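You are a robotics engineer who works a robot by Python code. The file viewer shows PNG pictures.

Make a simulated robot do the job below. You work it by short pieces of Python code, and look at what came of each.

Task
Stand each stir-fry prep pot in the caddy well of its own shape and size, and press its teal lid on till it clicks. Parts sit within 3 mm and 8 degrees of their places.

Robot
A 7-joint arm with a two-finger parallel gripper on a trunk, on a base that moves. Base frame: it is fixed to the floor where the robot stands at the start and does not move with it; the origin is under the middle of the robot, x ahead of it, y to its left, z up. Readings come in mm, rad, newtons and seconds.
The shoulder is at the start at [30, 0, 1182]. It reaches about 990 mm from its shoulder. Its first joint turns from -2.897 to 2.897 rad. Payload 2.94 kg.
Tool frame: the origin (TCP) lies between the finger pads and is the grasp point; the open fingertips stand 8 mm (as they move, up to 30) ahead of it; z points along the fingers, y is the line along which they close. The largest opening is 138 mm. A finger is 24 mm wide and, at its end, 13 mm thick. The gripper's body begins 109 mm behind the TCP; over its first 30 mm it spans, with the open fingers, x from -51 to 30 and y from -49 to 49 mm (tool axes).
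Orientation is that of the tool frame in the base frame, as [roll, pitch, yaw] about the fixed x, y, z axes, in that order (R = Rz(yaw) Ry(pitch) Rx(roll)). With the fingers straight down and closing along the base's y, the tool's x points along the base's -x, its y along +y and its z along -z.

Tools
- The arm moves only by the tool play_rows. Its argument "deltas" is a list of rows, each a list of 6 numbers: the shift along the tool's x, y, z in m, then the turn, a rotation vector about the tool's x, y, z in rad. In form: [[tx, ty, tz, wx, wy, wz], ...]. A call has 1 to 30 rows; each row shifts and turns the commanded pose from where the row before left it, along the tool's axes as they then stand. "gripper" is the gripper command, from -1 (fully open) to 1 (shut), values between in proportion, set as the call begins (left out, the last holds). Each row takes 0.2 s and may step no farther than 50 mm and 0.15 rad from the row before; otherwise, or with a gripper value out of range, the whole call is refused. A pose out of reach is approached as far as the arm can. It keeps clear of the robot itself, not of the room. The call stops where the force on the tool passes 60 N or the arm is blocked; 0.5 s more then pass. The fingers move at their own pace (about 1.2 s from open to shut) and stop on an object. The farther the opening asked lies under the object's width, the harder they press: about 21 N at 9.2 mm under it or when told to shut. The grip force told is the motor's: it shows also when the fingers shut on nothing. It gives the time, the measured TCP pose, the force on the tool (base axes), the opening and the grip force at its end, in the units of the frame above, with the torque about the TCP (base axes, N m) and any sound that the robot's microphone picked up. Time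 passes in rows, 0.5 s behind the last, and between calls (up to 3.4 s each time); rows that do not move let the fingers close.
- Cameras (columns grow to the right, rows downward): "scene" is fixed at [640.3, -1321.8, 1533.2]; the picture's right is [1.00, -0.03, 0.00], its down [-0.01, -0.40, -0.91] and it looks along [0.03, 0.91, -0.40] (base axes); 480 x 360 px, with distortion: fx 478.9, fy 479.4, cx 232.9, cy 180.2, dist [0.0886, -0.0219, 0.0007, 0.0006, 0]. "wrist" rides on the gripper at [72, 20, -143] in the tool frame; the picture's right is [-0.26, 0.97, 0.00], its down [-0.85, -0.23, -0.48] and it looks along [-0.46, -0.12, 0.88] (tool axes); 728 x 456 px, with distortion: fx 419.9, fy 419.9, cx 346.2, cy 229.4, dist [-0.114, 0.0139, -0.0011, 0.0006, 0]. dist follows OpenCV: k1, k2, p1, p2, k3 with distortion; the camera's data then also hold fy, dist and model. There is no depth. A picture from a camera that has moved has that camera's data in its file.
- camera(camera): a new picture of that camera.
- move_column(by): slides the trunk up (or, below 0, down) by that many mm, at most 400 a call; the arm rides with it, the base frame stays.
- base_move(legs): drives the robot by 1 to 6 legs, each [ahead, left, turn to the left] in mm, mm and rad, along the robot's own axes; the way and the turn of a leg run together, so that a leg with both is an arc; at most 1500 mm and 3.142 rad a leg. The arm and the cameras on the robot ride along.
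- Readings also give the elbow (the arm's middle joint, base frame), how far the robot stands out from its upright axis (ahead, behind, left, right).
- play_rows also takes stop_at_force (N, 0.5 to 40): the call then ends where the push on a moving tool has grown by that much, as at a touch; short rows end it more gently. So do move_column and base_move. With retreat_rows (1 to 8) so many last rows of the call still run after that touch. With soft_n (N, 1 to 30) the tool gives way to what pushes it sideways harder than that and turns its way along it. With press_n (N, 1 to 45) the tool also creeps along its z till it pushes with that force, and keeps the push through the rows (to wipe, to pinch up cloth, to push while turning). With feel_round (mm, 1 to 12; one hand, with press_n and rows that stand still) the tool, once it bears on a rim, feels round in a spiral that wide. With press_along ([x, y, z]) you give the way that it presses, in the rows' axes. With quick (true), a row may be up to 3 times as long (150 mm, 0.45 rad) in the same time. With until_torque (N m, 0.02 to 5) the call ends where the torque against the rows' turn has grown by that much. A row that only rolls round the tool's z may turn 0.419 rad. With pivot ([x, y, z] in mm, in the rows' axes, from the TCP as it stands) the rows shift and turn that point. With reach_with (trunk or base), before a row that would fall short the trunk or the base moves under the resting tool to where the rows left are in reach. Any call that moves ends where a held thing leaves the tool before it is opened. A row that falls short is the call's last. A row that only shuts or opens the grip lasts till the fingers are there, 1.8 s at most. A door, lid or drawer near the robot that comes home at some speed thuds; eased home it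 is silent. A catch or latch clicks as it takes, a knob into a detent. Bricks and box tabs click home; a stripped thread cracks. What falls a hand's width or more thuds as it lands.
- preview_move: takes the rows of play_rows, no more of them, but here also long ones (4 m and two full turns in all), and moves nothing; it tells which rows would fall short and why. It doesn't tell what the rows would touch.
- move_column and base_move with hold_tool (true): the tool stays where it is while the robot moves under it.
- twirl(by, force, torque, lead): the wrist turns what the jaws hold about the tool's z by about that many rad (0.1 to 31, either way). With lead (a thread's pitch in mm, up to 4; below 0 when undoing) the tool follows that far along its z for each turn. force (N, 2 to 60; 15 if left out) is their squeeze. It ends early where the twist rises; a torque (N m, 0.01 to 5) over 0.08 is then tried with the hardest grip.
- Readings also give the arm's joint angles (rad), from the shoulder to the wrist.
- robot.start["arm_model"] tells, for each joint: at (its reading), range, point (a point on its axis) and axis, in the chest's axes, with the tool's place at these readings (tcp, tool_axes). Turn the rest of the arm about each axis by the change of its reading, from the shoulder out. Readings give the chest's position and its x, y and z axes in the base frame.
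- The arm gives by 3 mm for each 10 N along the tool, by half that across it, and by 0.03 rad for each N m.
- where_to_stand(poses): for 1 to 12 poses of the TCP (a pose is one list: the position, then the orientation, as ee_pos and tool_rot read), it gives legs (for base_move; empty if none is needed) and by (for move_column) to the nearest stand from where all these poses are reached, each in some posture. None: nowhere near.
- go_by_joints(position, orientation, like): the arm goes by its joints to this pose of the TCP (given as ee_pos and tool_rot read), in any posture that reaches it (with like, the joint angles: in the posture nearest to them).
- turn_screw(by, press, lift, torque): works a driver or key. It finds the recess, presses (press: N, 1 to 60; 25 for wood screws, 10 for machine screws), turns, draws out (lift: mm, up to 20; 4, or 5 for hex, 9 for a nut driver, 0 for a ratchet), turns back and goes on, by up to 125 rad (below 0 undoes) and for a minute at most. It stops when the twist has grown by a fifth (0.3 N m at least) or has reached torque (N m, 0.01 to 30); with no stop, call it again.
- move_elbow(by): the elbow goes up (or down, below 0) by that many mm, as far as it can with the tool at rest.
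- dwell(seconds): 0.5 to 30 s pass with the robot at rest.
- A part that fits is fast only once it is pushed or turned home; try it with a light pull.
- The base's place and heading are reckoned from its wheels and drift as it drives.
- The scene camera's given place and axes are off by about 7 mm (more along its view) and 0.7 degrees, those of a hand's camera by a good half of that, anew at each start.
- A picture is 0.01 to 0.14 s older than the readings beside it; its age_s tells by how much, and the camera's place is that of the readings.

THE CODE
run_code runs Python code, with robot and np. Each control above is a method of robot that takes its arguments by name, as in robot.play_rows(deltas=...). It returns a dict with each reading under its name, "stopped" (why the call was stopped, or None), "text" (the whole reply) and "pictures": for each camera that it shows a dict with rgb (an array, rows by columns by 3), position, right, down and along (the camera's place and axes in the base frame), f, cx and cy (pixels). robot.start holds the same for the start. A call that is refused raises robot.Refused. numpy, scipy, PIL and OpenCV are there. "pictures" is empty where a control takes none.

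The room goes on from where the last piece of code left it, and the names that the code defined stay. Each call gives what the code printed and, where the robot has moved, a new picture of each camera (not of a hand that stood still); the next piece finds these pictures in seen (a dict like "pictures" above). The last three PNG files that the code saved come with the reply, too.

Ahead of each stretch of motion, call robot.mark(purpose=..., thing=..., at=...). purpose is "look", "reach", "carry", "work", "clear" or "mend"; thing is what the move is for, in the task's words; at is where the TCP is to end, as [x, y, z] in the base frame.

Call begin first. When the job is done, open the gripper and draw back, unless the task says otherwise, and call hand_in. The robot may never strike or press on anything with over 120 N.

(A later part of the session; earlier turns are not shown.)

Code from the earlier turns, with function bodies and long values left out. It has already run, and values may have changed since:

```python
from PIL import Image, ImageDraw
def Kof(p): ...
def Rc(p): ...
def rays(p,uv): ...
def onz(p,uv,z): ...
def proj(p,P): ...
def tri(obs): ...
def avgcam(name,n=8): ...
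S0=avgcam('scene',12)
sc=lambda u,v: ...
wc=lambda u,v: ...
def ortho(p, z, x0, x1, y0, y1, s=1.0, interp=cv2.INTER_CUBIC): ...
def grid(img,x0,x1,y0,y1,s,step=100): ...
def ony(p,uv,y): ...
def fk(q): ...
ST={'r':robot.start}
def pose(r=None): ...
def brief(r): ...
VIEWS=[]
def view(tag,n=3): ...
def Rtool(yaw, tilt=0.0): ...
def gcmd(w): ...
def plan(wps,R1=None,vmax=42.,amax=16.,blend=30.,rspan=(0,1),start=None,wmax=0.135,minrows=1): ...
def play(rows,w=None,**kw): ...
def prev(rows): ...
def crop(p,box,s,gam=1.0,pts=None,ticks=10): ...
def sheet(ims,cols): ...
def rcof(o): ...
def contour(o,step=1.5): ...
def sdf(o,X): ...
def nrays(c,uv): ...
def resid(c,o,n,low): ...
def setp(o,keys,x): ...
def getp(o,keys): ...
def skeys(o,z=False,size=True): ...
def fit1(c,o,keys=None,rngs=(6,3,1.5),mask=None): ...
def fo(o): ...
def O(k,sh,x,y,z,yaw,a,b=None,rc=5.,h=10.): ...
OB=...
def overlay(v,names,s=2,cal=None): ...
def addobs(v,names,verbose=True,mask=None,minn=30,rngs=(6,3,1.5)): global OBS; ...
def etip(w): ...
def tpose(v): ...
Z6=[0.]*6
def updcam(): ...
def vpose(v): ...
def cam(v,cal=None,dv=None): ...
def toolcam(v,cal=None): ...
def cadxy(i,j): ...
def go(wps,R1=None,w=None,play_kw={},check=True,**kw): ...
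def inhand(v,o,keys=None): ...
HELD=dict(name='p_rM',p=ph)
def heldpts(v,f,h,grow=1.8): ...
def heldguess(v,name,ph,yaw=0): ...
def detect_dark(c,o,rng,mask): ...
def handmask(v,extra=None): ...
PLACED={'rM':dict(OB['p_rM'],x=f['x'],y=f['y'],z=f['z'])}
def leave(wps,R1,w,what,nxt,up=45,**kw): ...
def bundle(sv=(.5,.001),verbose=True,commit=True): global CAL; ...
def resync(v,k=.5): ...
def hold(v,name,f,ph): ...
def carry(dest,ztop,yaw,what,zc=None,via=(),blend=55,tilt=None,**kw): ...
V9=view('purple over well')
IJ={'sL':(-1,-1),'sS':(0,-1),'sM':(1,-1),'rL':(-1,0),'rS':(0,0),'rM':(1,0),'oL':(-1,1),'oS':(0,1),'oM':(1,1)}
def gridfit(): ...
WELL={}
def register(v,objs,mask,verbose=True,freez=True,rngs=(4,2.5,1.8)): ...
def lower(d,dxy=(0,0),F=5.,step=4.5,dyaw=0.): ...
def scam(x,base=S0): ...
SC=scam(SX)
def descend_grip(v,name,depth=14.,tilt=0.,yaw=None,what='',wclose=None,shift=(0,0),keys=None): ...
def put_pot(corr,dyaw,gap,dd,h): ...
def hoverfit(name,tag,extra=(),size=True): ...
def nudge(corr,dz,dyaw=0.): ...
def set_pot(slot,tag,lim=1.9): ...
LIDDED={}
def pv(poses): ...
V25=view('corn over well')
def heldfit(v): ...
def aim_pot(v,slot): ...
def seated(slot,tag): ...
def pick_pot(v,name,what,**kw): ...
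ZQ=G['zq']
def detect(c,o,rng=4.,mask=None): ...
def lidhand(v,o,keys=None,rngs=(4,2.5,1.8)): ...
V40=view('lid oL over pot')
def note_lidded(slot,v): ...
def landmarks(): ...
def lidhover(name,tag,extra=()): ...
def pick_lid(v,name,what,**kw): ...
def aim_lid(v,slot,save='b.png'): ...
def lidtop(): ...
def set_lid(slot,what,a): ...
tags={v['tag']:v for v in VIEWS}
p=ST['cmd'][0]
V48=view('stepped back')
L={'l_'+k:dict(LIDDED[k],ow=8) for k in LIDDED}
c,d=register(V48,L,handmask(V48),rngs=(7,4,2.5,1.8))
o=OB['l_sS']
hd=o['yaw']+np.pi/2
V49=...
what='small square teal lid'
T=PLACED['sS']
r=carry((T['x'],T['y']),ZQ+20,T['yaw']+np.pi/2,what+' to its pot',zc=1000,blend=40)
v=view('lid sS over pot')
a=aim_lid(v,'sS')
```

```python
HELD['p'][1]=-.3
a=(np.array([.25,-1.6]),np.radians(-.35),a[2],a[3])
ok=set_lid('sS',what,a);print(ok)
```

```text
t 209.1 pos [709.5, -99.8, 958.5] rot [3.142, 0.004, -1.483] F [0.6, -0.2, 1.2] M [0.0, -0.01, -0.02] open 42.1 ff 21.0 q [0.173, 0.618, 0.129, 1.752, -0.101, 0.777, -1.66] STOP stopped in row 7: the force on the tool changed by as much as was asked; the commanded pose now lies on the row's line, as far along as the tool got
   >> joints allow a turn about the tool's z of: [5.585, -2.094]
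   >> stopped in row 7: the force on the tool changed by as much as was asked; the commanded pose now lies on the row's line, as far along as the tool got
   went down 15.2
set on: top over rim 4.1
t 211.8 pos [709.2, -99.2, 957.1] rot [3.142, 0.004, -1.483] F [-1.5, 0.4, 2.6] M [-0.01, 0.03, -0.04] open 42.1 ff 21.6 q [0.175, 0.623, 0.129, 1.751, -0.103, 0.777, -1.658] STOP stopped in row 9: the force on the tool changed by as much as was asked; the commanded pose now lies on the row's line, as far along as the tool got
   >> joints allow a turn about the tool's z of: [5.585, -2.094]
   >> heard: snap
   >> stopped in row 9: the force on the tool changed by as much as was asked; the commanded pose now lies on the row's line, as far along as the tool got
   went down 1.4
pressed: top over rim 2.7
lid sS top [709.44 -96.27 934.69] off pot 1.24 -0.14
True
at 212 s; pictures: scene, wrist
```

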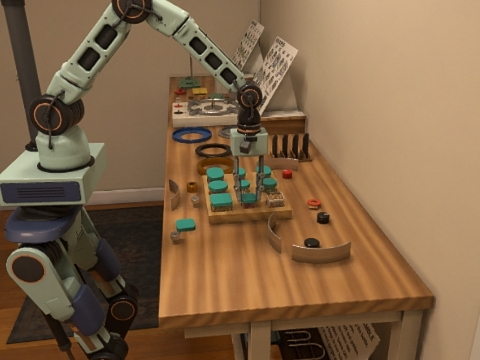

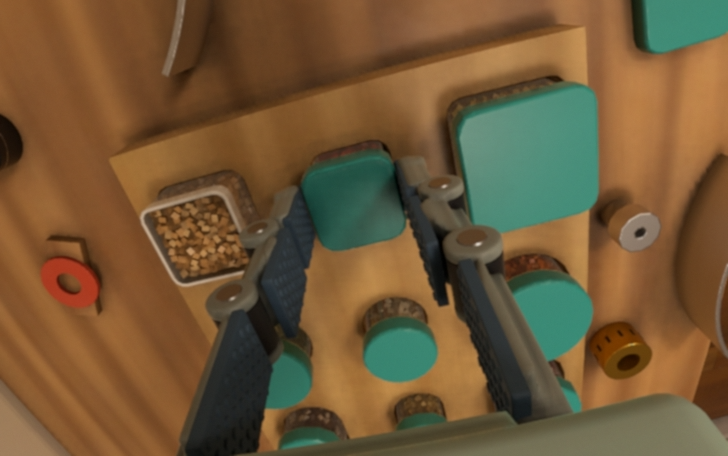

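```python
vp=VIEWS[-1];g=heldguess(vp,HELD['name'],HELD['p'],ST['yaw']+HELD['dyaw']);M=handmask(vp,heldpts(vp,g,30,1.0))
for k in ('sS','sL'): LIDDED[k]['rc']=8.5
OB['l_sM']['rc']=8.5
c,d=register(vp,{'p_sM':PLACED['sM']},M)
for k in ('rS','sL','rL','rM'):
    o,_=fit1(c,dict(LIDDED[k],ow=8),keys=['x','y'],mask=M,rngs=(3,1.8));print(k,o['n'],round(o['rms'],2),round(o['x']-LIDDED[k]['x'],2),round(o['y']-LIDDED[k]['y'],2))
    if o['n']>50: LIDDED[k].update(x=o['x'],y=o['y'],fresh=False)
X=c['tp']+c['tR']@HELD['p'];print(X);LIDDED['sS'].update(x=X[0],y=X[1])
resync(vp,.5)
o=OB['l_sM'];o.update(x=o['x']-.8,y=o['y']-.5);hd=o['yaw']+np.pi/2
r=leave([(o['x'],o['y'],992),(o['x'],o['y'],945)],Rtool(hd),62,'small square teal lid','medium square teal lid',up=38,blend=32)
if r is not None: V50=lidhover('l_sM','lid sM hover')
```

```text
reg [0.54 1.35 0.22] 0.3 {'p_sM': (81, -0.04, 0.24)}
rS 83 0.54 0.05 0.52
sL 116 0.24 -0.35 0.5
rL 62 0.32 0.09 0.98
rM 25 0.21 0.17 0.28
[709.26 -96.04 934.88]
opened 62.5 [709.0, -100.5, 955.0] [0.4, -0.8, 0.3] []
t 214.5 pos [530.9, -160.8, 942.8] rot [-3.14, 0.002, -1.414] F [0.7, -0.2, -0.1] M [0.0, 0.01, -0.01] open 62.5 ff 0.1 q [0.419, 0.34, 0.133, 2.334, -0.093, 0.471, -1.944] STOP None
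   >> joints allow a turn about the tool's z of: [6.109, -2.094]
   err [-0.42  0.35 -2.2 ] [ 2.22 -1.26 -0.31] 9 rows
l_sM x 530.51 y -160.75 z 890.27 yaw 8.5 a 25.20 b 25.20 n 120 rms 0.33 | free size x 530.51 y -160.76 z 890.27 yaw 8.5 a 25.18 b 25.18 n 120 rms 0.35
at 215 s; pictures: scene, wrist, a.png
```

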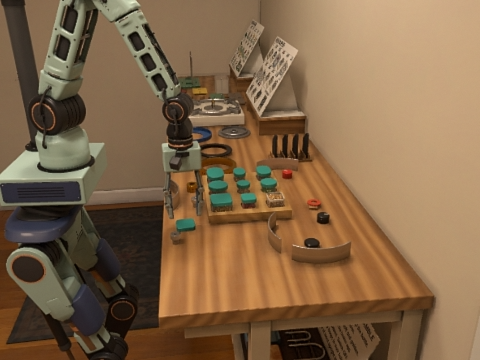

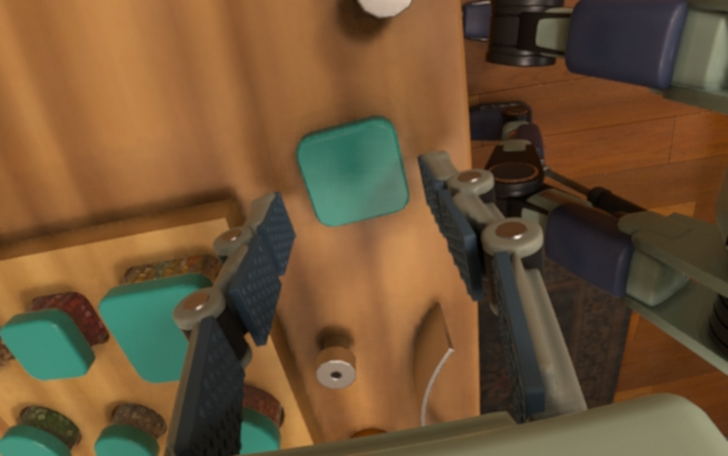

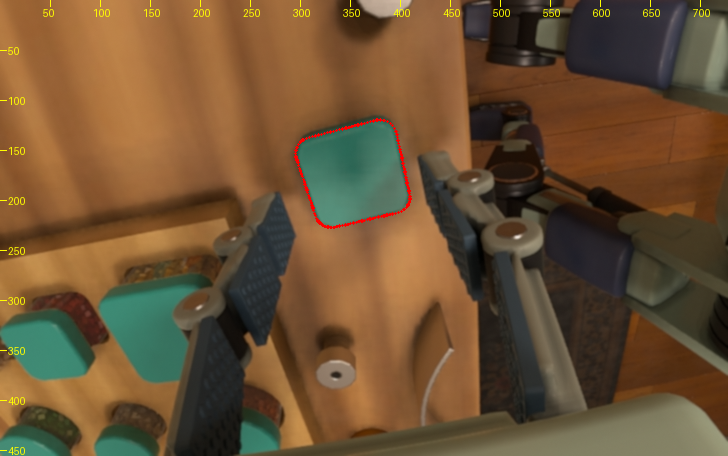

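```python
what='medium square teal lid'
pick_lid(V50,'l_sM',what)
print(HELD['p']);HELD['p'][1]=np.clip(HELD['p'][1],-.5,-.1)
T=PLACED['sM']
r=carry((T['x']-.8,T['y']-1.2),ZQ+20,T['yaw']+np.pi/2,what+' to its pot',zc=1000,blend=38)
v=view('lid sM over pot');a=aim_lid(v,'sM')
```

```text
l_sM x 530.51 y -160.75 z 890.27 yaw 8.5 a 25.20 b 25.20 n 120 rms 0.33
t 215.6 pos [532.2, -161.9, 911.7] rot [-3.14, 0.0, -1.422] F [0.2, -0.2, -0.3] M [-0.03, -0.01, -0.01] open 62.5 ff 0.0 q [0.401, 0.428, 0.11, 2.337, -0.119, 0.379, -1.915] STOP None
   >> joints allow a turn about the tool's z of: [6.109, -2.094]
   err [ 1.69 -1.15 -0.09] [ 0.24 -1.58 -0.4 ] 4 rows
t 216.4 pos [532.1, -161.9, 912.0] rot [-3.138, 0.0, -1.422] F [0.1, 1.1, 0.4] M [-0.02, 0.03, -0.03] open 50.9 ff 20.7 q [0.4, 0.428, 0.11, 2.337, -0.119, 0.379, -1.915] STOP None
   >> mean force: [-0.35, 0.18, 0.22]
   >> joints allow a turn about the tool's z of: [6.109, -2.094]
held x 530.95 y -160.61 z 890.27 yaw 8.8 a 25.20 b 25.20 n 78 rms 0.59 [-0.63 -0.17 21.95] free size [-0.64 -0.13 21.95]
[-0.63 -0.17 21.95]
t 219.1 pos [787.0, -93.6, 972.8] rot [3.139, -0.005, -1.482] F [0.6, 0.0, 1.0] M [0.02, 0.0, 0.0] open 50.9 ff 20.7 q [0.14, 0.775, 0.138, 1.408, -0.124, 0.969, -1.635] STOP None
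   >> joints allow a turn about the tool's z of: [5.236, -1.92]
   err [ 1.8  -2.1  -1.31] [-5.21  2.13 -1.89] 11 rows
reg [0.17 1.37 0.36] 0.2 {'l_oL': (75, -0.67, 0.67), 'l_rL': (120, -0.09, 0.5), 'l_rM': (99, -0.45, 0.49), 'l_sL': (101, -0.31, 1.09), 'l_rS': (30, -0.63, 0.38)}
  lid sS seen off by -0.25 -0.23
lid now in hand [-0.73  0.01 21.95] was [-0.63 -0.17 21.95] n 76 rms 0.23 | own rim seen n 0 off map 0.0 0.0
corr [-0.34  1.68] dyaw deg 0.12 gap 9.1 hand off level mrad [-5.85  1.7  -2.18]
at 219 s; pictures: scene, wrist, b.png
```

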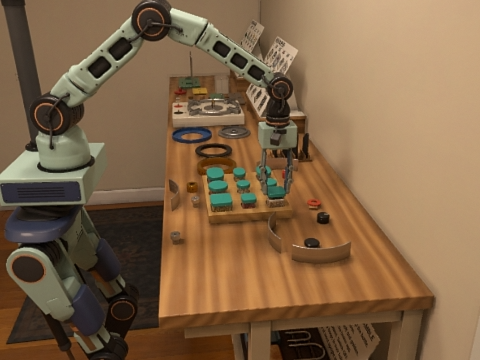

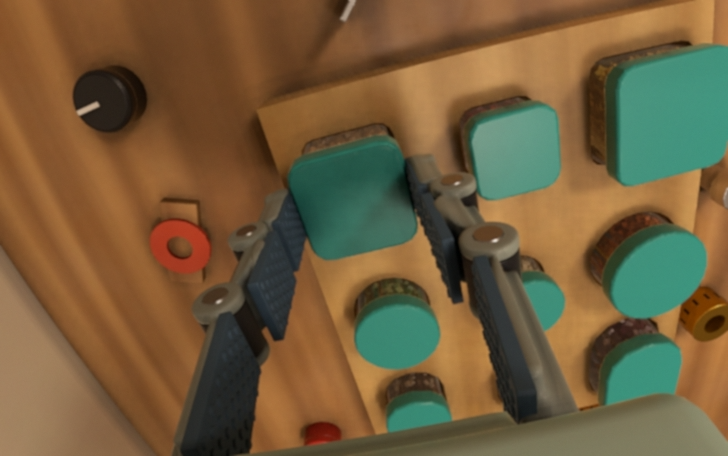

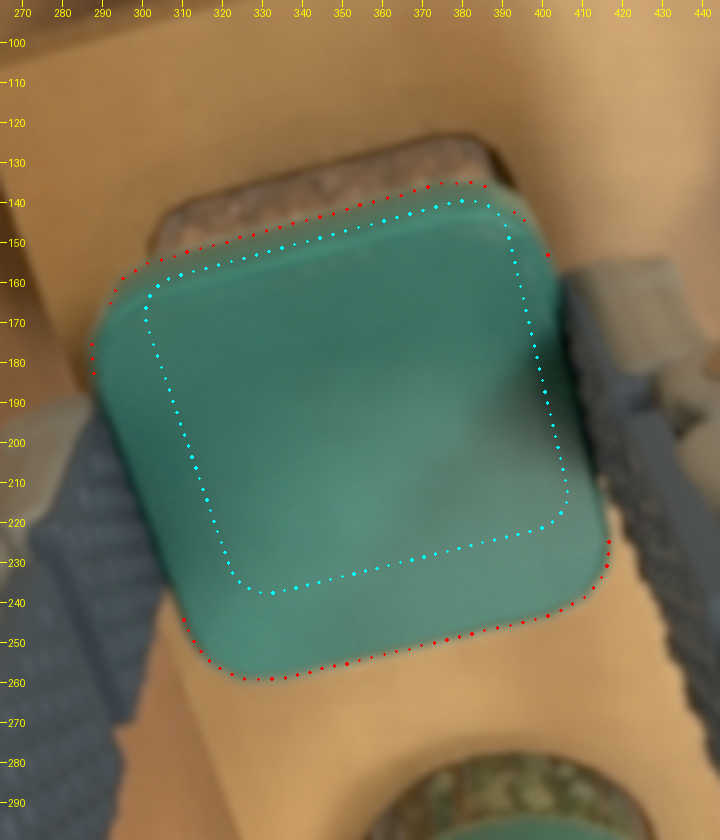

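```python
a=(np.array([-.35,1.6]),a[1],a[2],a[3])
ok=set_lid('sM',what,a);print(ok)
```

```text
t 221.2 pos [786.9, -92.0, 958.2] rot [-3.137, -0.004, -1.481] F [0.1, -0.5, 1.2] M [-0.03, 0.01, 0.02] open 50.9 ff 21.0 q [0.138, 0.792, 0.138, 1.422, -0.127, 0.93, -1.63] STOP stopped in row 7: the force on the tool changed by as much as was asked; the commanded pose now lies on the row's line, as far along as the tool got
   >> joints allow a turn about the tool's z of: [5.411, -1.92]
   >> stopped in row 7: the force on the tool changed by as much as was asked; the commanded pose now lies on the row's line, as far along as the tool got
   went down 14.6
set on: top over rim 4.1
t 223.1 pos [787.3, -92.3, 957.3] rot [-3.137, -0.004, -1.481] F [-2.7, 0.1, 20.4] M [0.03, 0.11, 0.02] open 50.9 ff 20.5 q [0.138, 0.803, 0.138, 1.414, -0.129, 0.934, -1.628] STOP None
   >> joints allow a turn about the tool's z of: [5.411, -1.92]
   >> heard: snap
   went down 0.9
pressed: top over rim 3.2
lid sM top [786.4  -89.88 935.14] off pot 0.29 -0.23
True
at 223 s; pictures: scene, wrist
```

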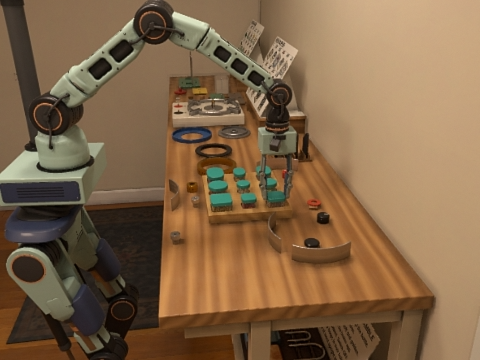

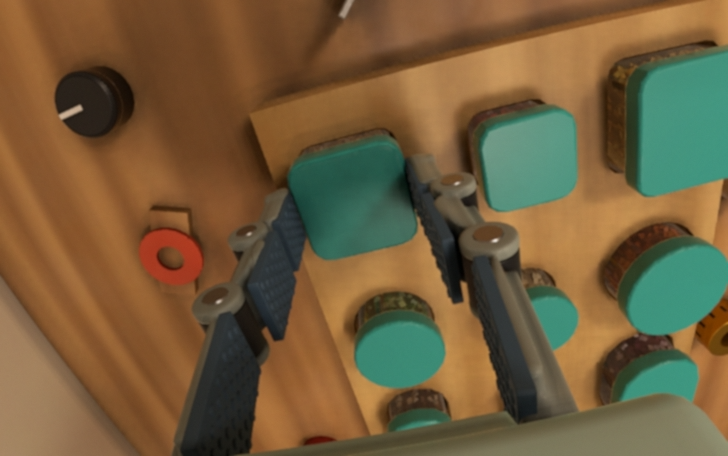

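```python
p=pose()[0];print(ST['cmd'][0])
robot.mark(purpose='clear',thing='medium square teal lid',at=[640.,-150.,1120.])
# the commanded pose was pulled toward the measured one by my bookkeeping; the real command lies about 12 mm under the hand
R=pose()[1];r=play([[float(x) for x in (*(R.T@np.array([0,0,5.5])/1000),0,0,0)]]*2)
r=robot.play_rows(deltas=[Z6],gripper=gcmd(66));ST['r']=r;print(r['opening'],r['contact_force'],r['ee_pos'])
ST['cmd']=pose();p=ST['cmd'][0]
go([(p[0],p[1],1010)],vmax=28,amax=16)
go([(640,-150,1120)],w=138)
VF=view('final',6);SF=avgcam('scene',10)
Image.fromarray(VF['rgb']).resize((1456,912),Image.BICUBIC).save('a.png')
sheet([Image.fromarray(s_['rgb']).crop((150,110,430,330)).resize((980,770),Image.BICUBIC) for s_ in (S0,SF)],2).save('b.png')
```

```text
[785.22 -90.8  951.42]
t 223.8 pos [787.0, -92.3, 957.5] rot [-3.139, -0.002, -1.481] F [0.2, -0.7, 2.9] M [0.06, -0.12, -0.03] open 50.9 ff 20.7 q [0.14, 0.794, 0.14, 1.424, -0.127, 0.932, -1.628] STOP None
   >> joints allow a turn about the tool's z of: [5.411, -1.92]
66.4 [0.6, -1.0, 0.3] [785.9, -91.4, 956.1]
t 225.7 pos [786.1, -93.1, 1009.1] rot [-3.139, -0.002, -1.481] F [0.0, -0.3, 0.2] M [0.01, 0.0, 0.04] open 65.8 ff 0.0 q [0.148, 0.723, 0.152, 1.389, -0.12, 1.038, -1.637] STOP None
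   >> joints allow a turn about the tool's z of: [5.236, -1.745]
   err [ 0.2 -1.7 -0.9] [0. 0. 0.] 4 rows
t 227.5 pos [641.6, -149.6, 1121.6] rot [3.141, -0.002, -1.481] F [0.1, -0.4, 0.4] M [0.0, -0.02, 0.0] open 137.8 ff 0.0 q [0.337, 0.239, 0.161, 1.813, -0.045, 1.093, -1.824] STOP None
   >> joints allow a turn about the tool's z of: [5.061, -1.222]
   err [1.6 0.4 1.6] [-0.29  3.17 -0.01] 7 rows
at 228 s; pictures: scene, wrist, a.png, b.png
```

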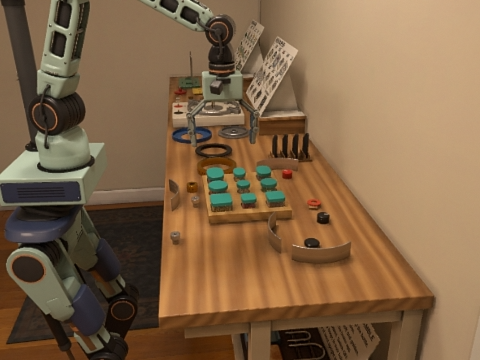

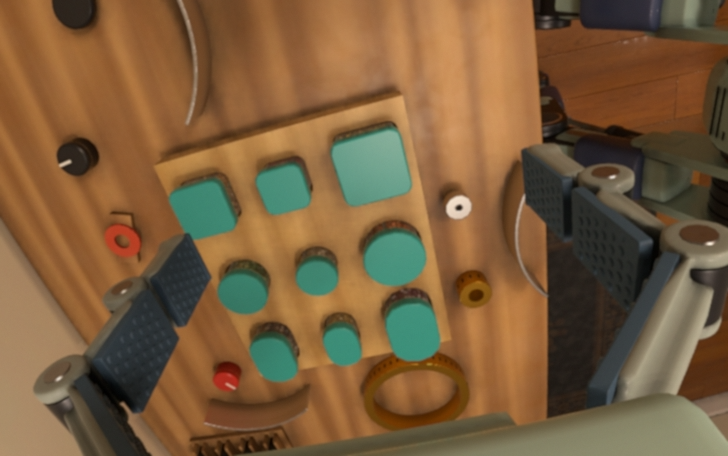

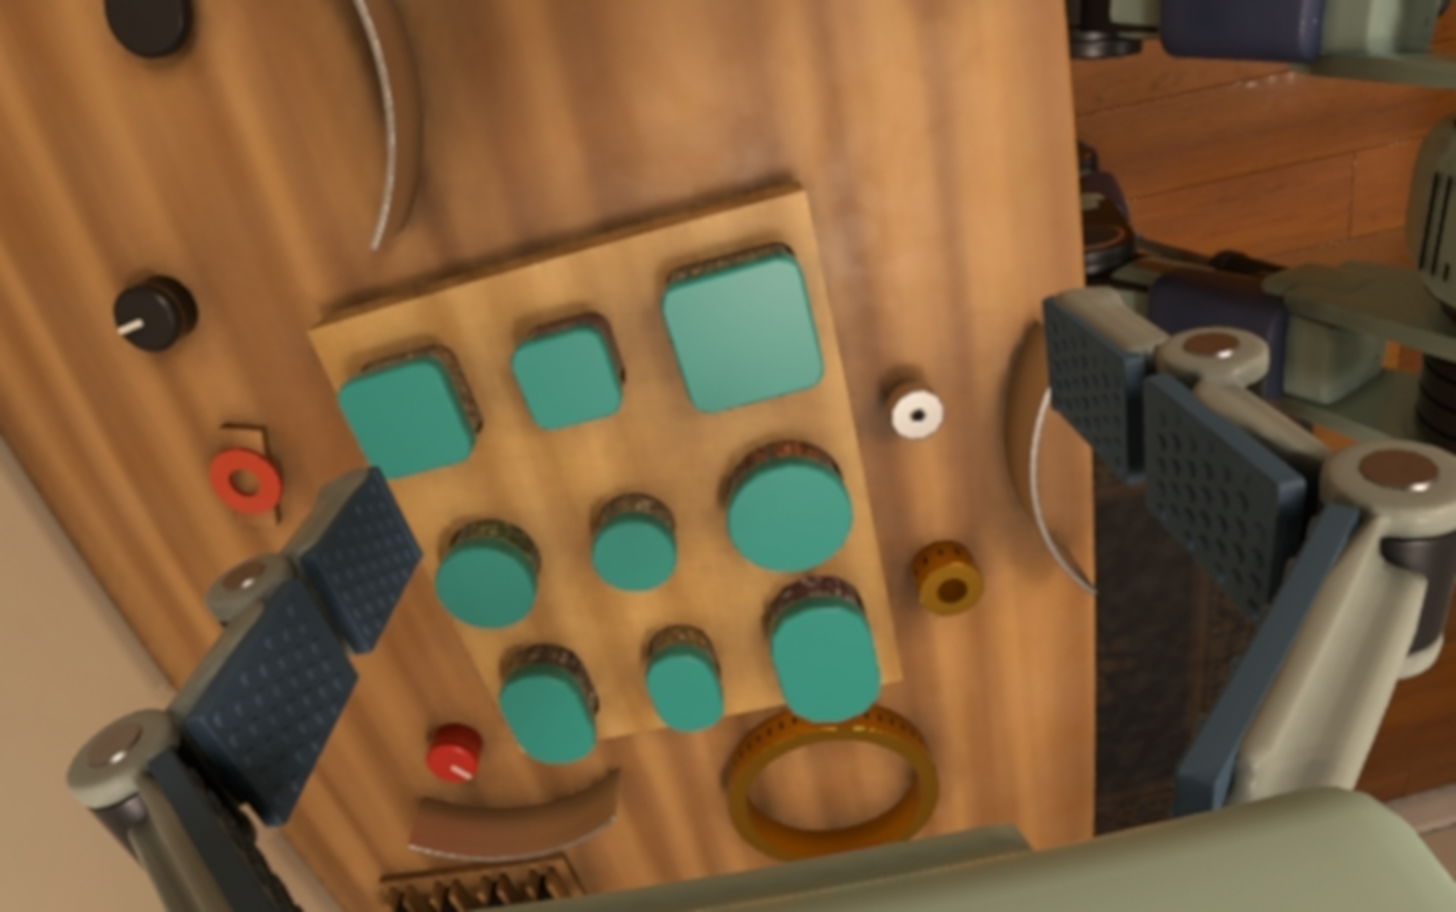

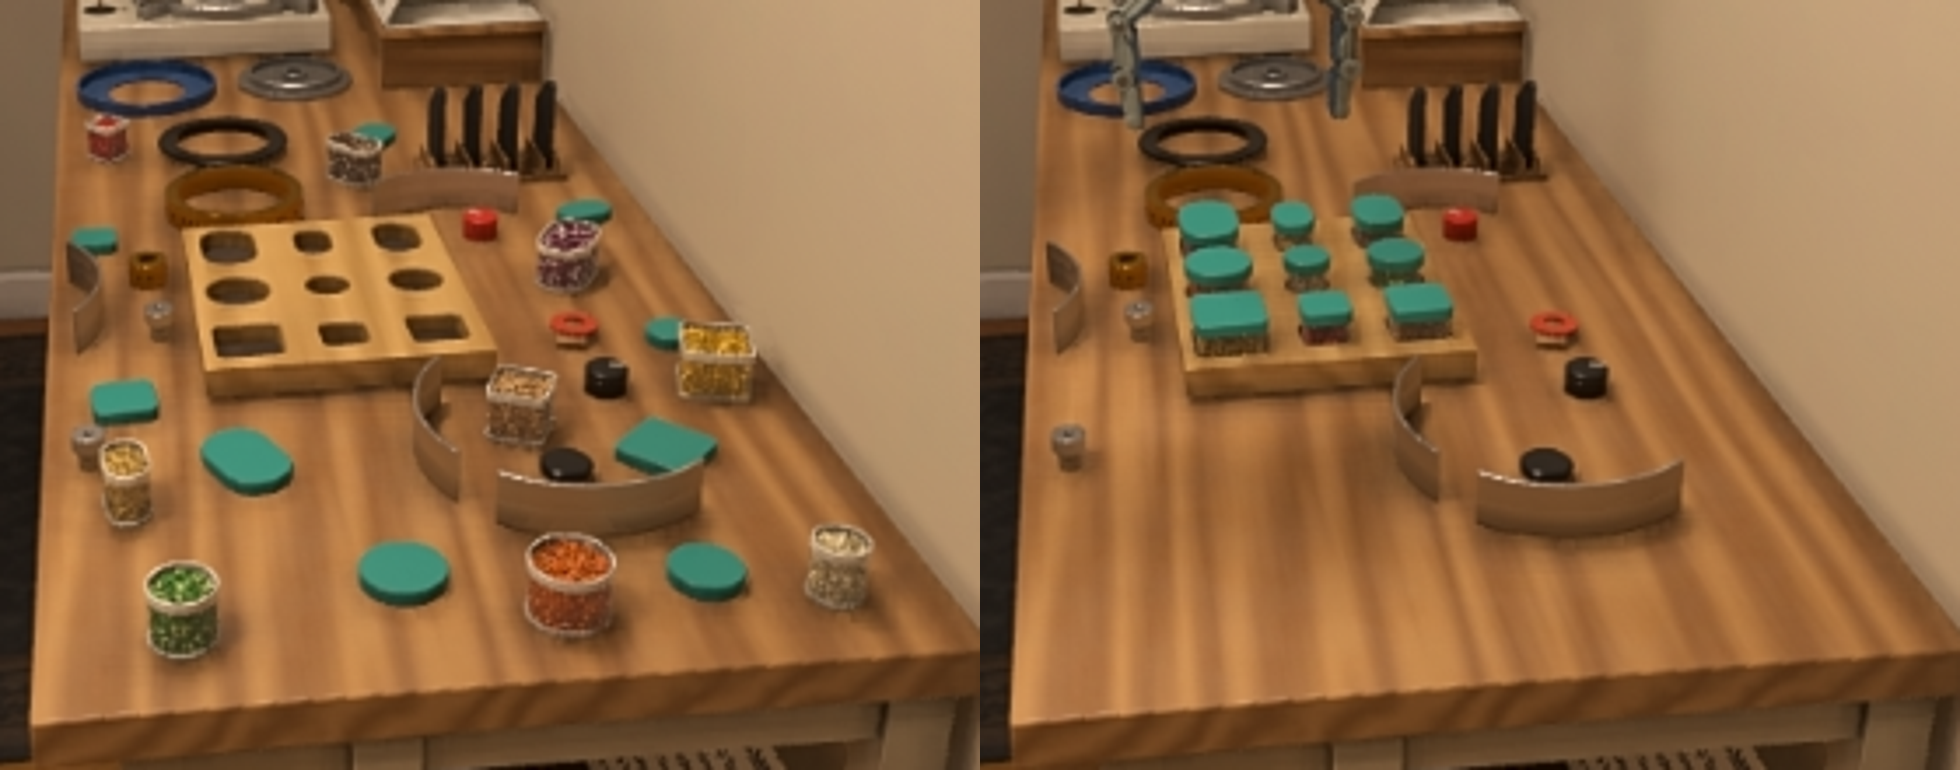

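```python
M=handmask(VF)
for k in LIDDED:
    if k[0]=='s': LIDDED[k]['rc']=8.5
c,d=register(VF,{k:dict(LIDDED[k],ow=8) for k in LIDDED},M,rngs=(5,3,2))
SCF=dict(SC,rgb=SF['rgb']);res={}
for k in IJ:
    o,_=fit1(c,dict(LIDDED[k],ow=8),keys=skeys(LIDDED[k],size=False),mask=M,rngs=(3,2));W=WELL[k]
    s_,_=fit1(SCF,dict(o,ow=8),keys=['x','z'],rngs=(6,4))
    print(k,'off well mm',round(o['x']-W['x'],1),round(o['y']-W['y'],1),'turn deg',0 if k[0]=='r' else round(np.degrees(o['yaw']-W['yaw']),1),'rms',round(o['rms'],2),'| scene z',round(s_['z'],1),s_['n'])
dif=np.abs(SF['rgb'].astype(int)-S0['rgb'].astype(int)).max(2)
sheet([Image.fromarray(np.clip(dif*4,0,255).astype(np.uint8)).convert('RGB').crop((150,60,440,330)).resize((870,810)),crop(SF,(195,160,300,225),9,ticks=0)],2).save('a.png')
```

```text
reg [-0.06  0.43  0.61] -1.2 {'oL': (139, -0.32, 0.7), 'rL': (121, -0.43, 0.45), 'rM': (99, -0.48, 0.52), 'sL': (140, 0.02, 0.38), 'rS': (82, -0.42, 0.42), 'oS': (88, -0.28, 0.54), 'oM': (107, -0.29, 0.55), 'sS': (84, -0.4, 0.33), 'sM': (107, -0.44, 0.4)}
sL off well mm 0.1 0.7 turn deg 0.5 rms 0.35 | scene z 935.8 98
sS off well mm 0.5 -0.7 turn deg 0.4 rms 0.59 | scene z 935.8 75
sM off well mm -0.3 -1.0 turn deg 0.3 rms 0.7 | scene z 935.0 79
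rL off well mm 0.9 0.1 turn deg 0 rms 0.58 | scene z 935.4 74
rS off well mm -0.3 0.5 turn deg 0 rms 0.51 | scene z 935.5 75
rM off well mm -0.5 -0.1 turn deg 0 rms 0.58 | scene z 935.6 67
oL off well mm 1.3 1.3 turn deg -0.5 rms 0.54 | scene z 935.3 112
oS off well mm 0.2 -0.2 turn deg -0.4 rms 0.48 | scene z 935.2 85
oM off well mm 1.2 -0.4 turn deg 0.0 rms 0.53 | scene z 935.3 96
at 228 s; pictures: a.png
```

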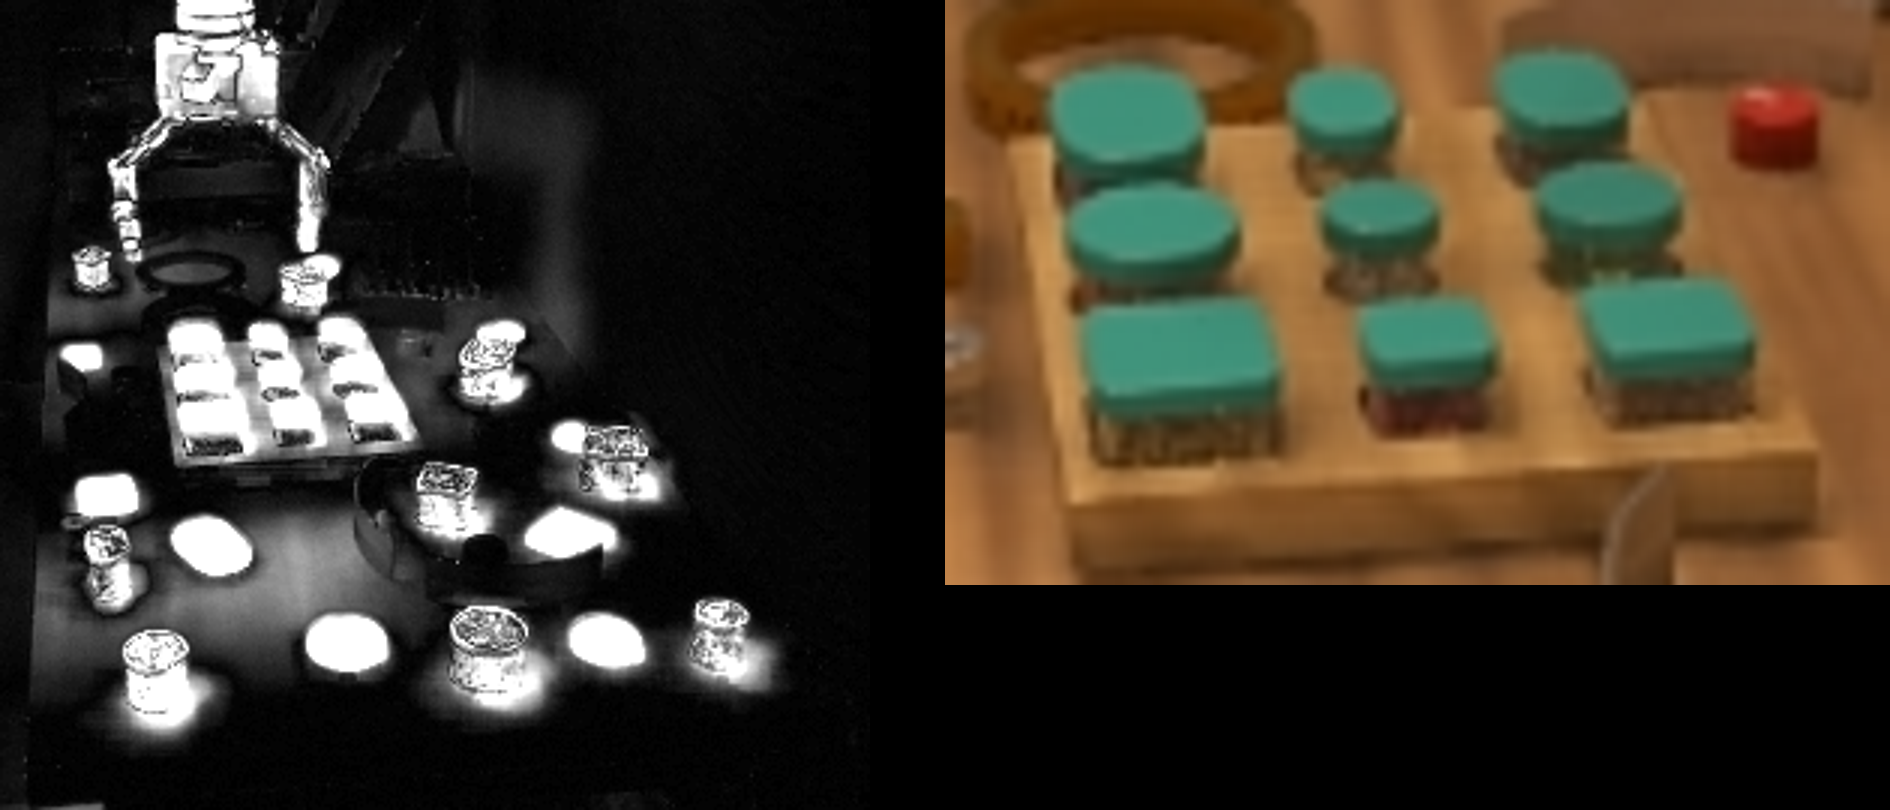

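Request:
hand_in()

```text
Handed in.
```

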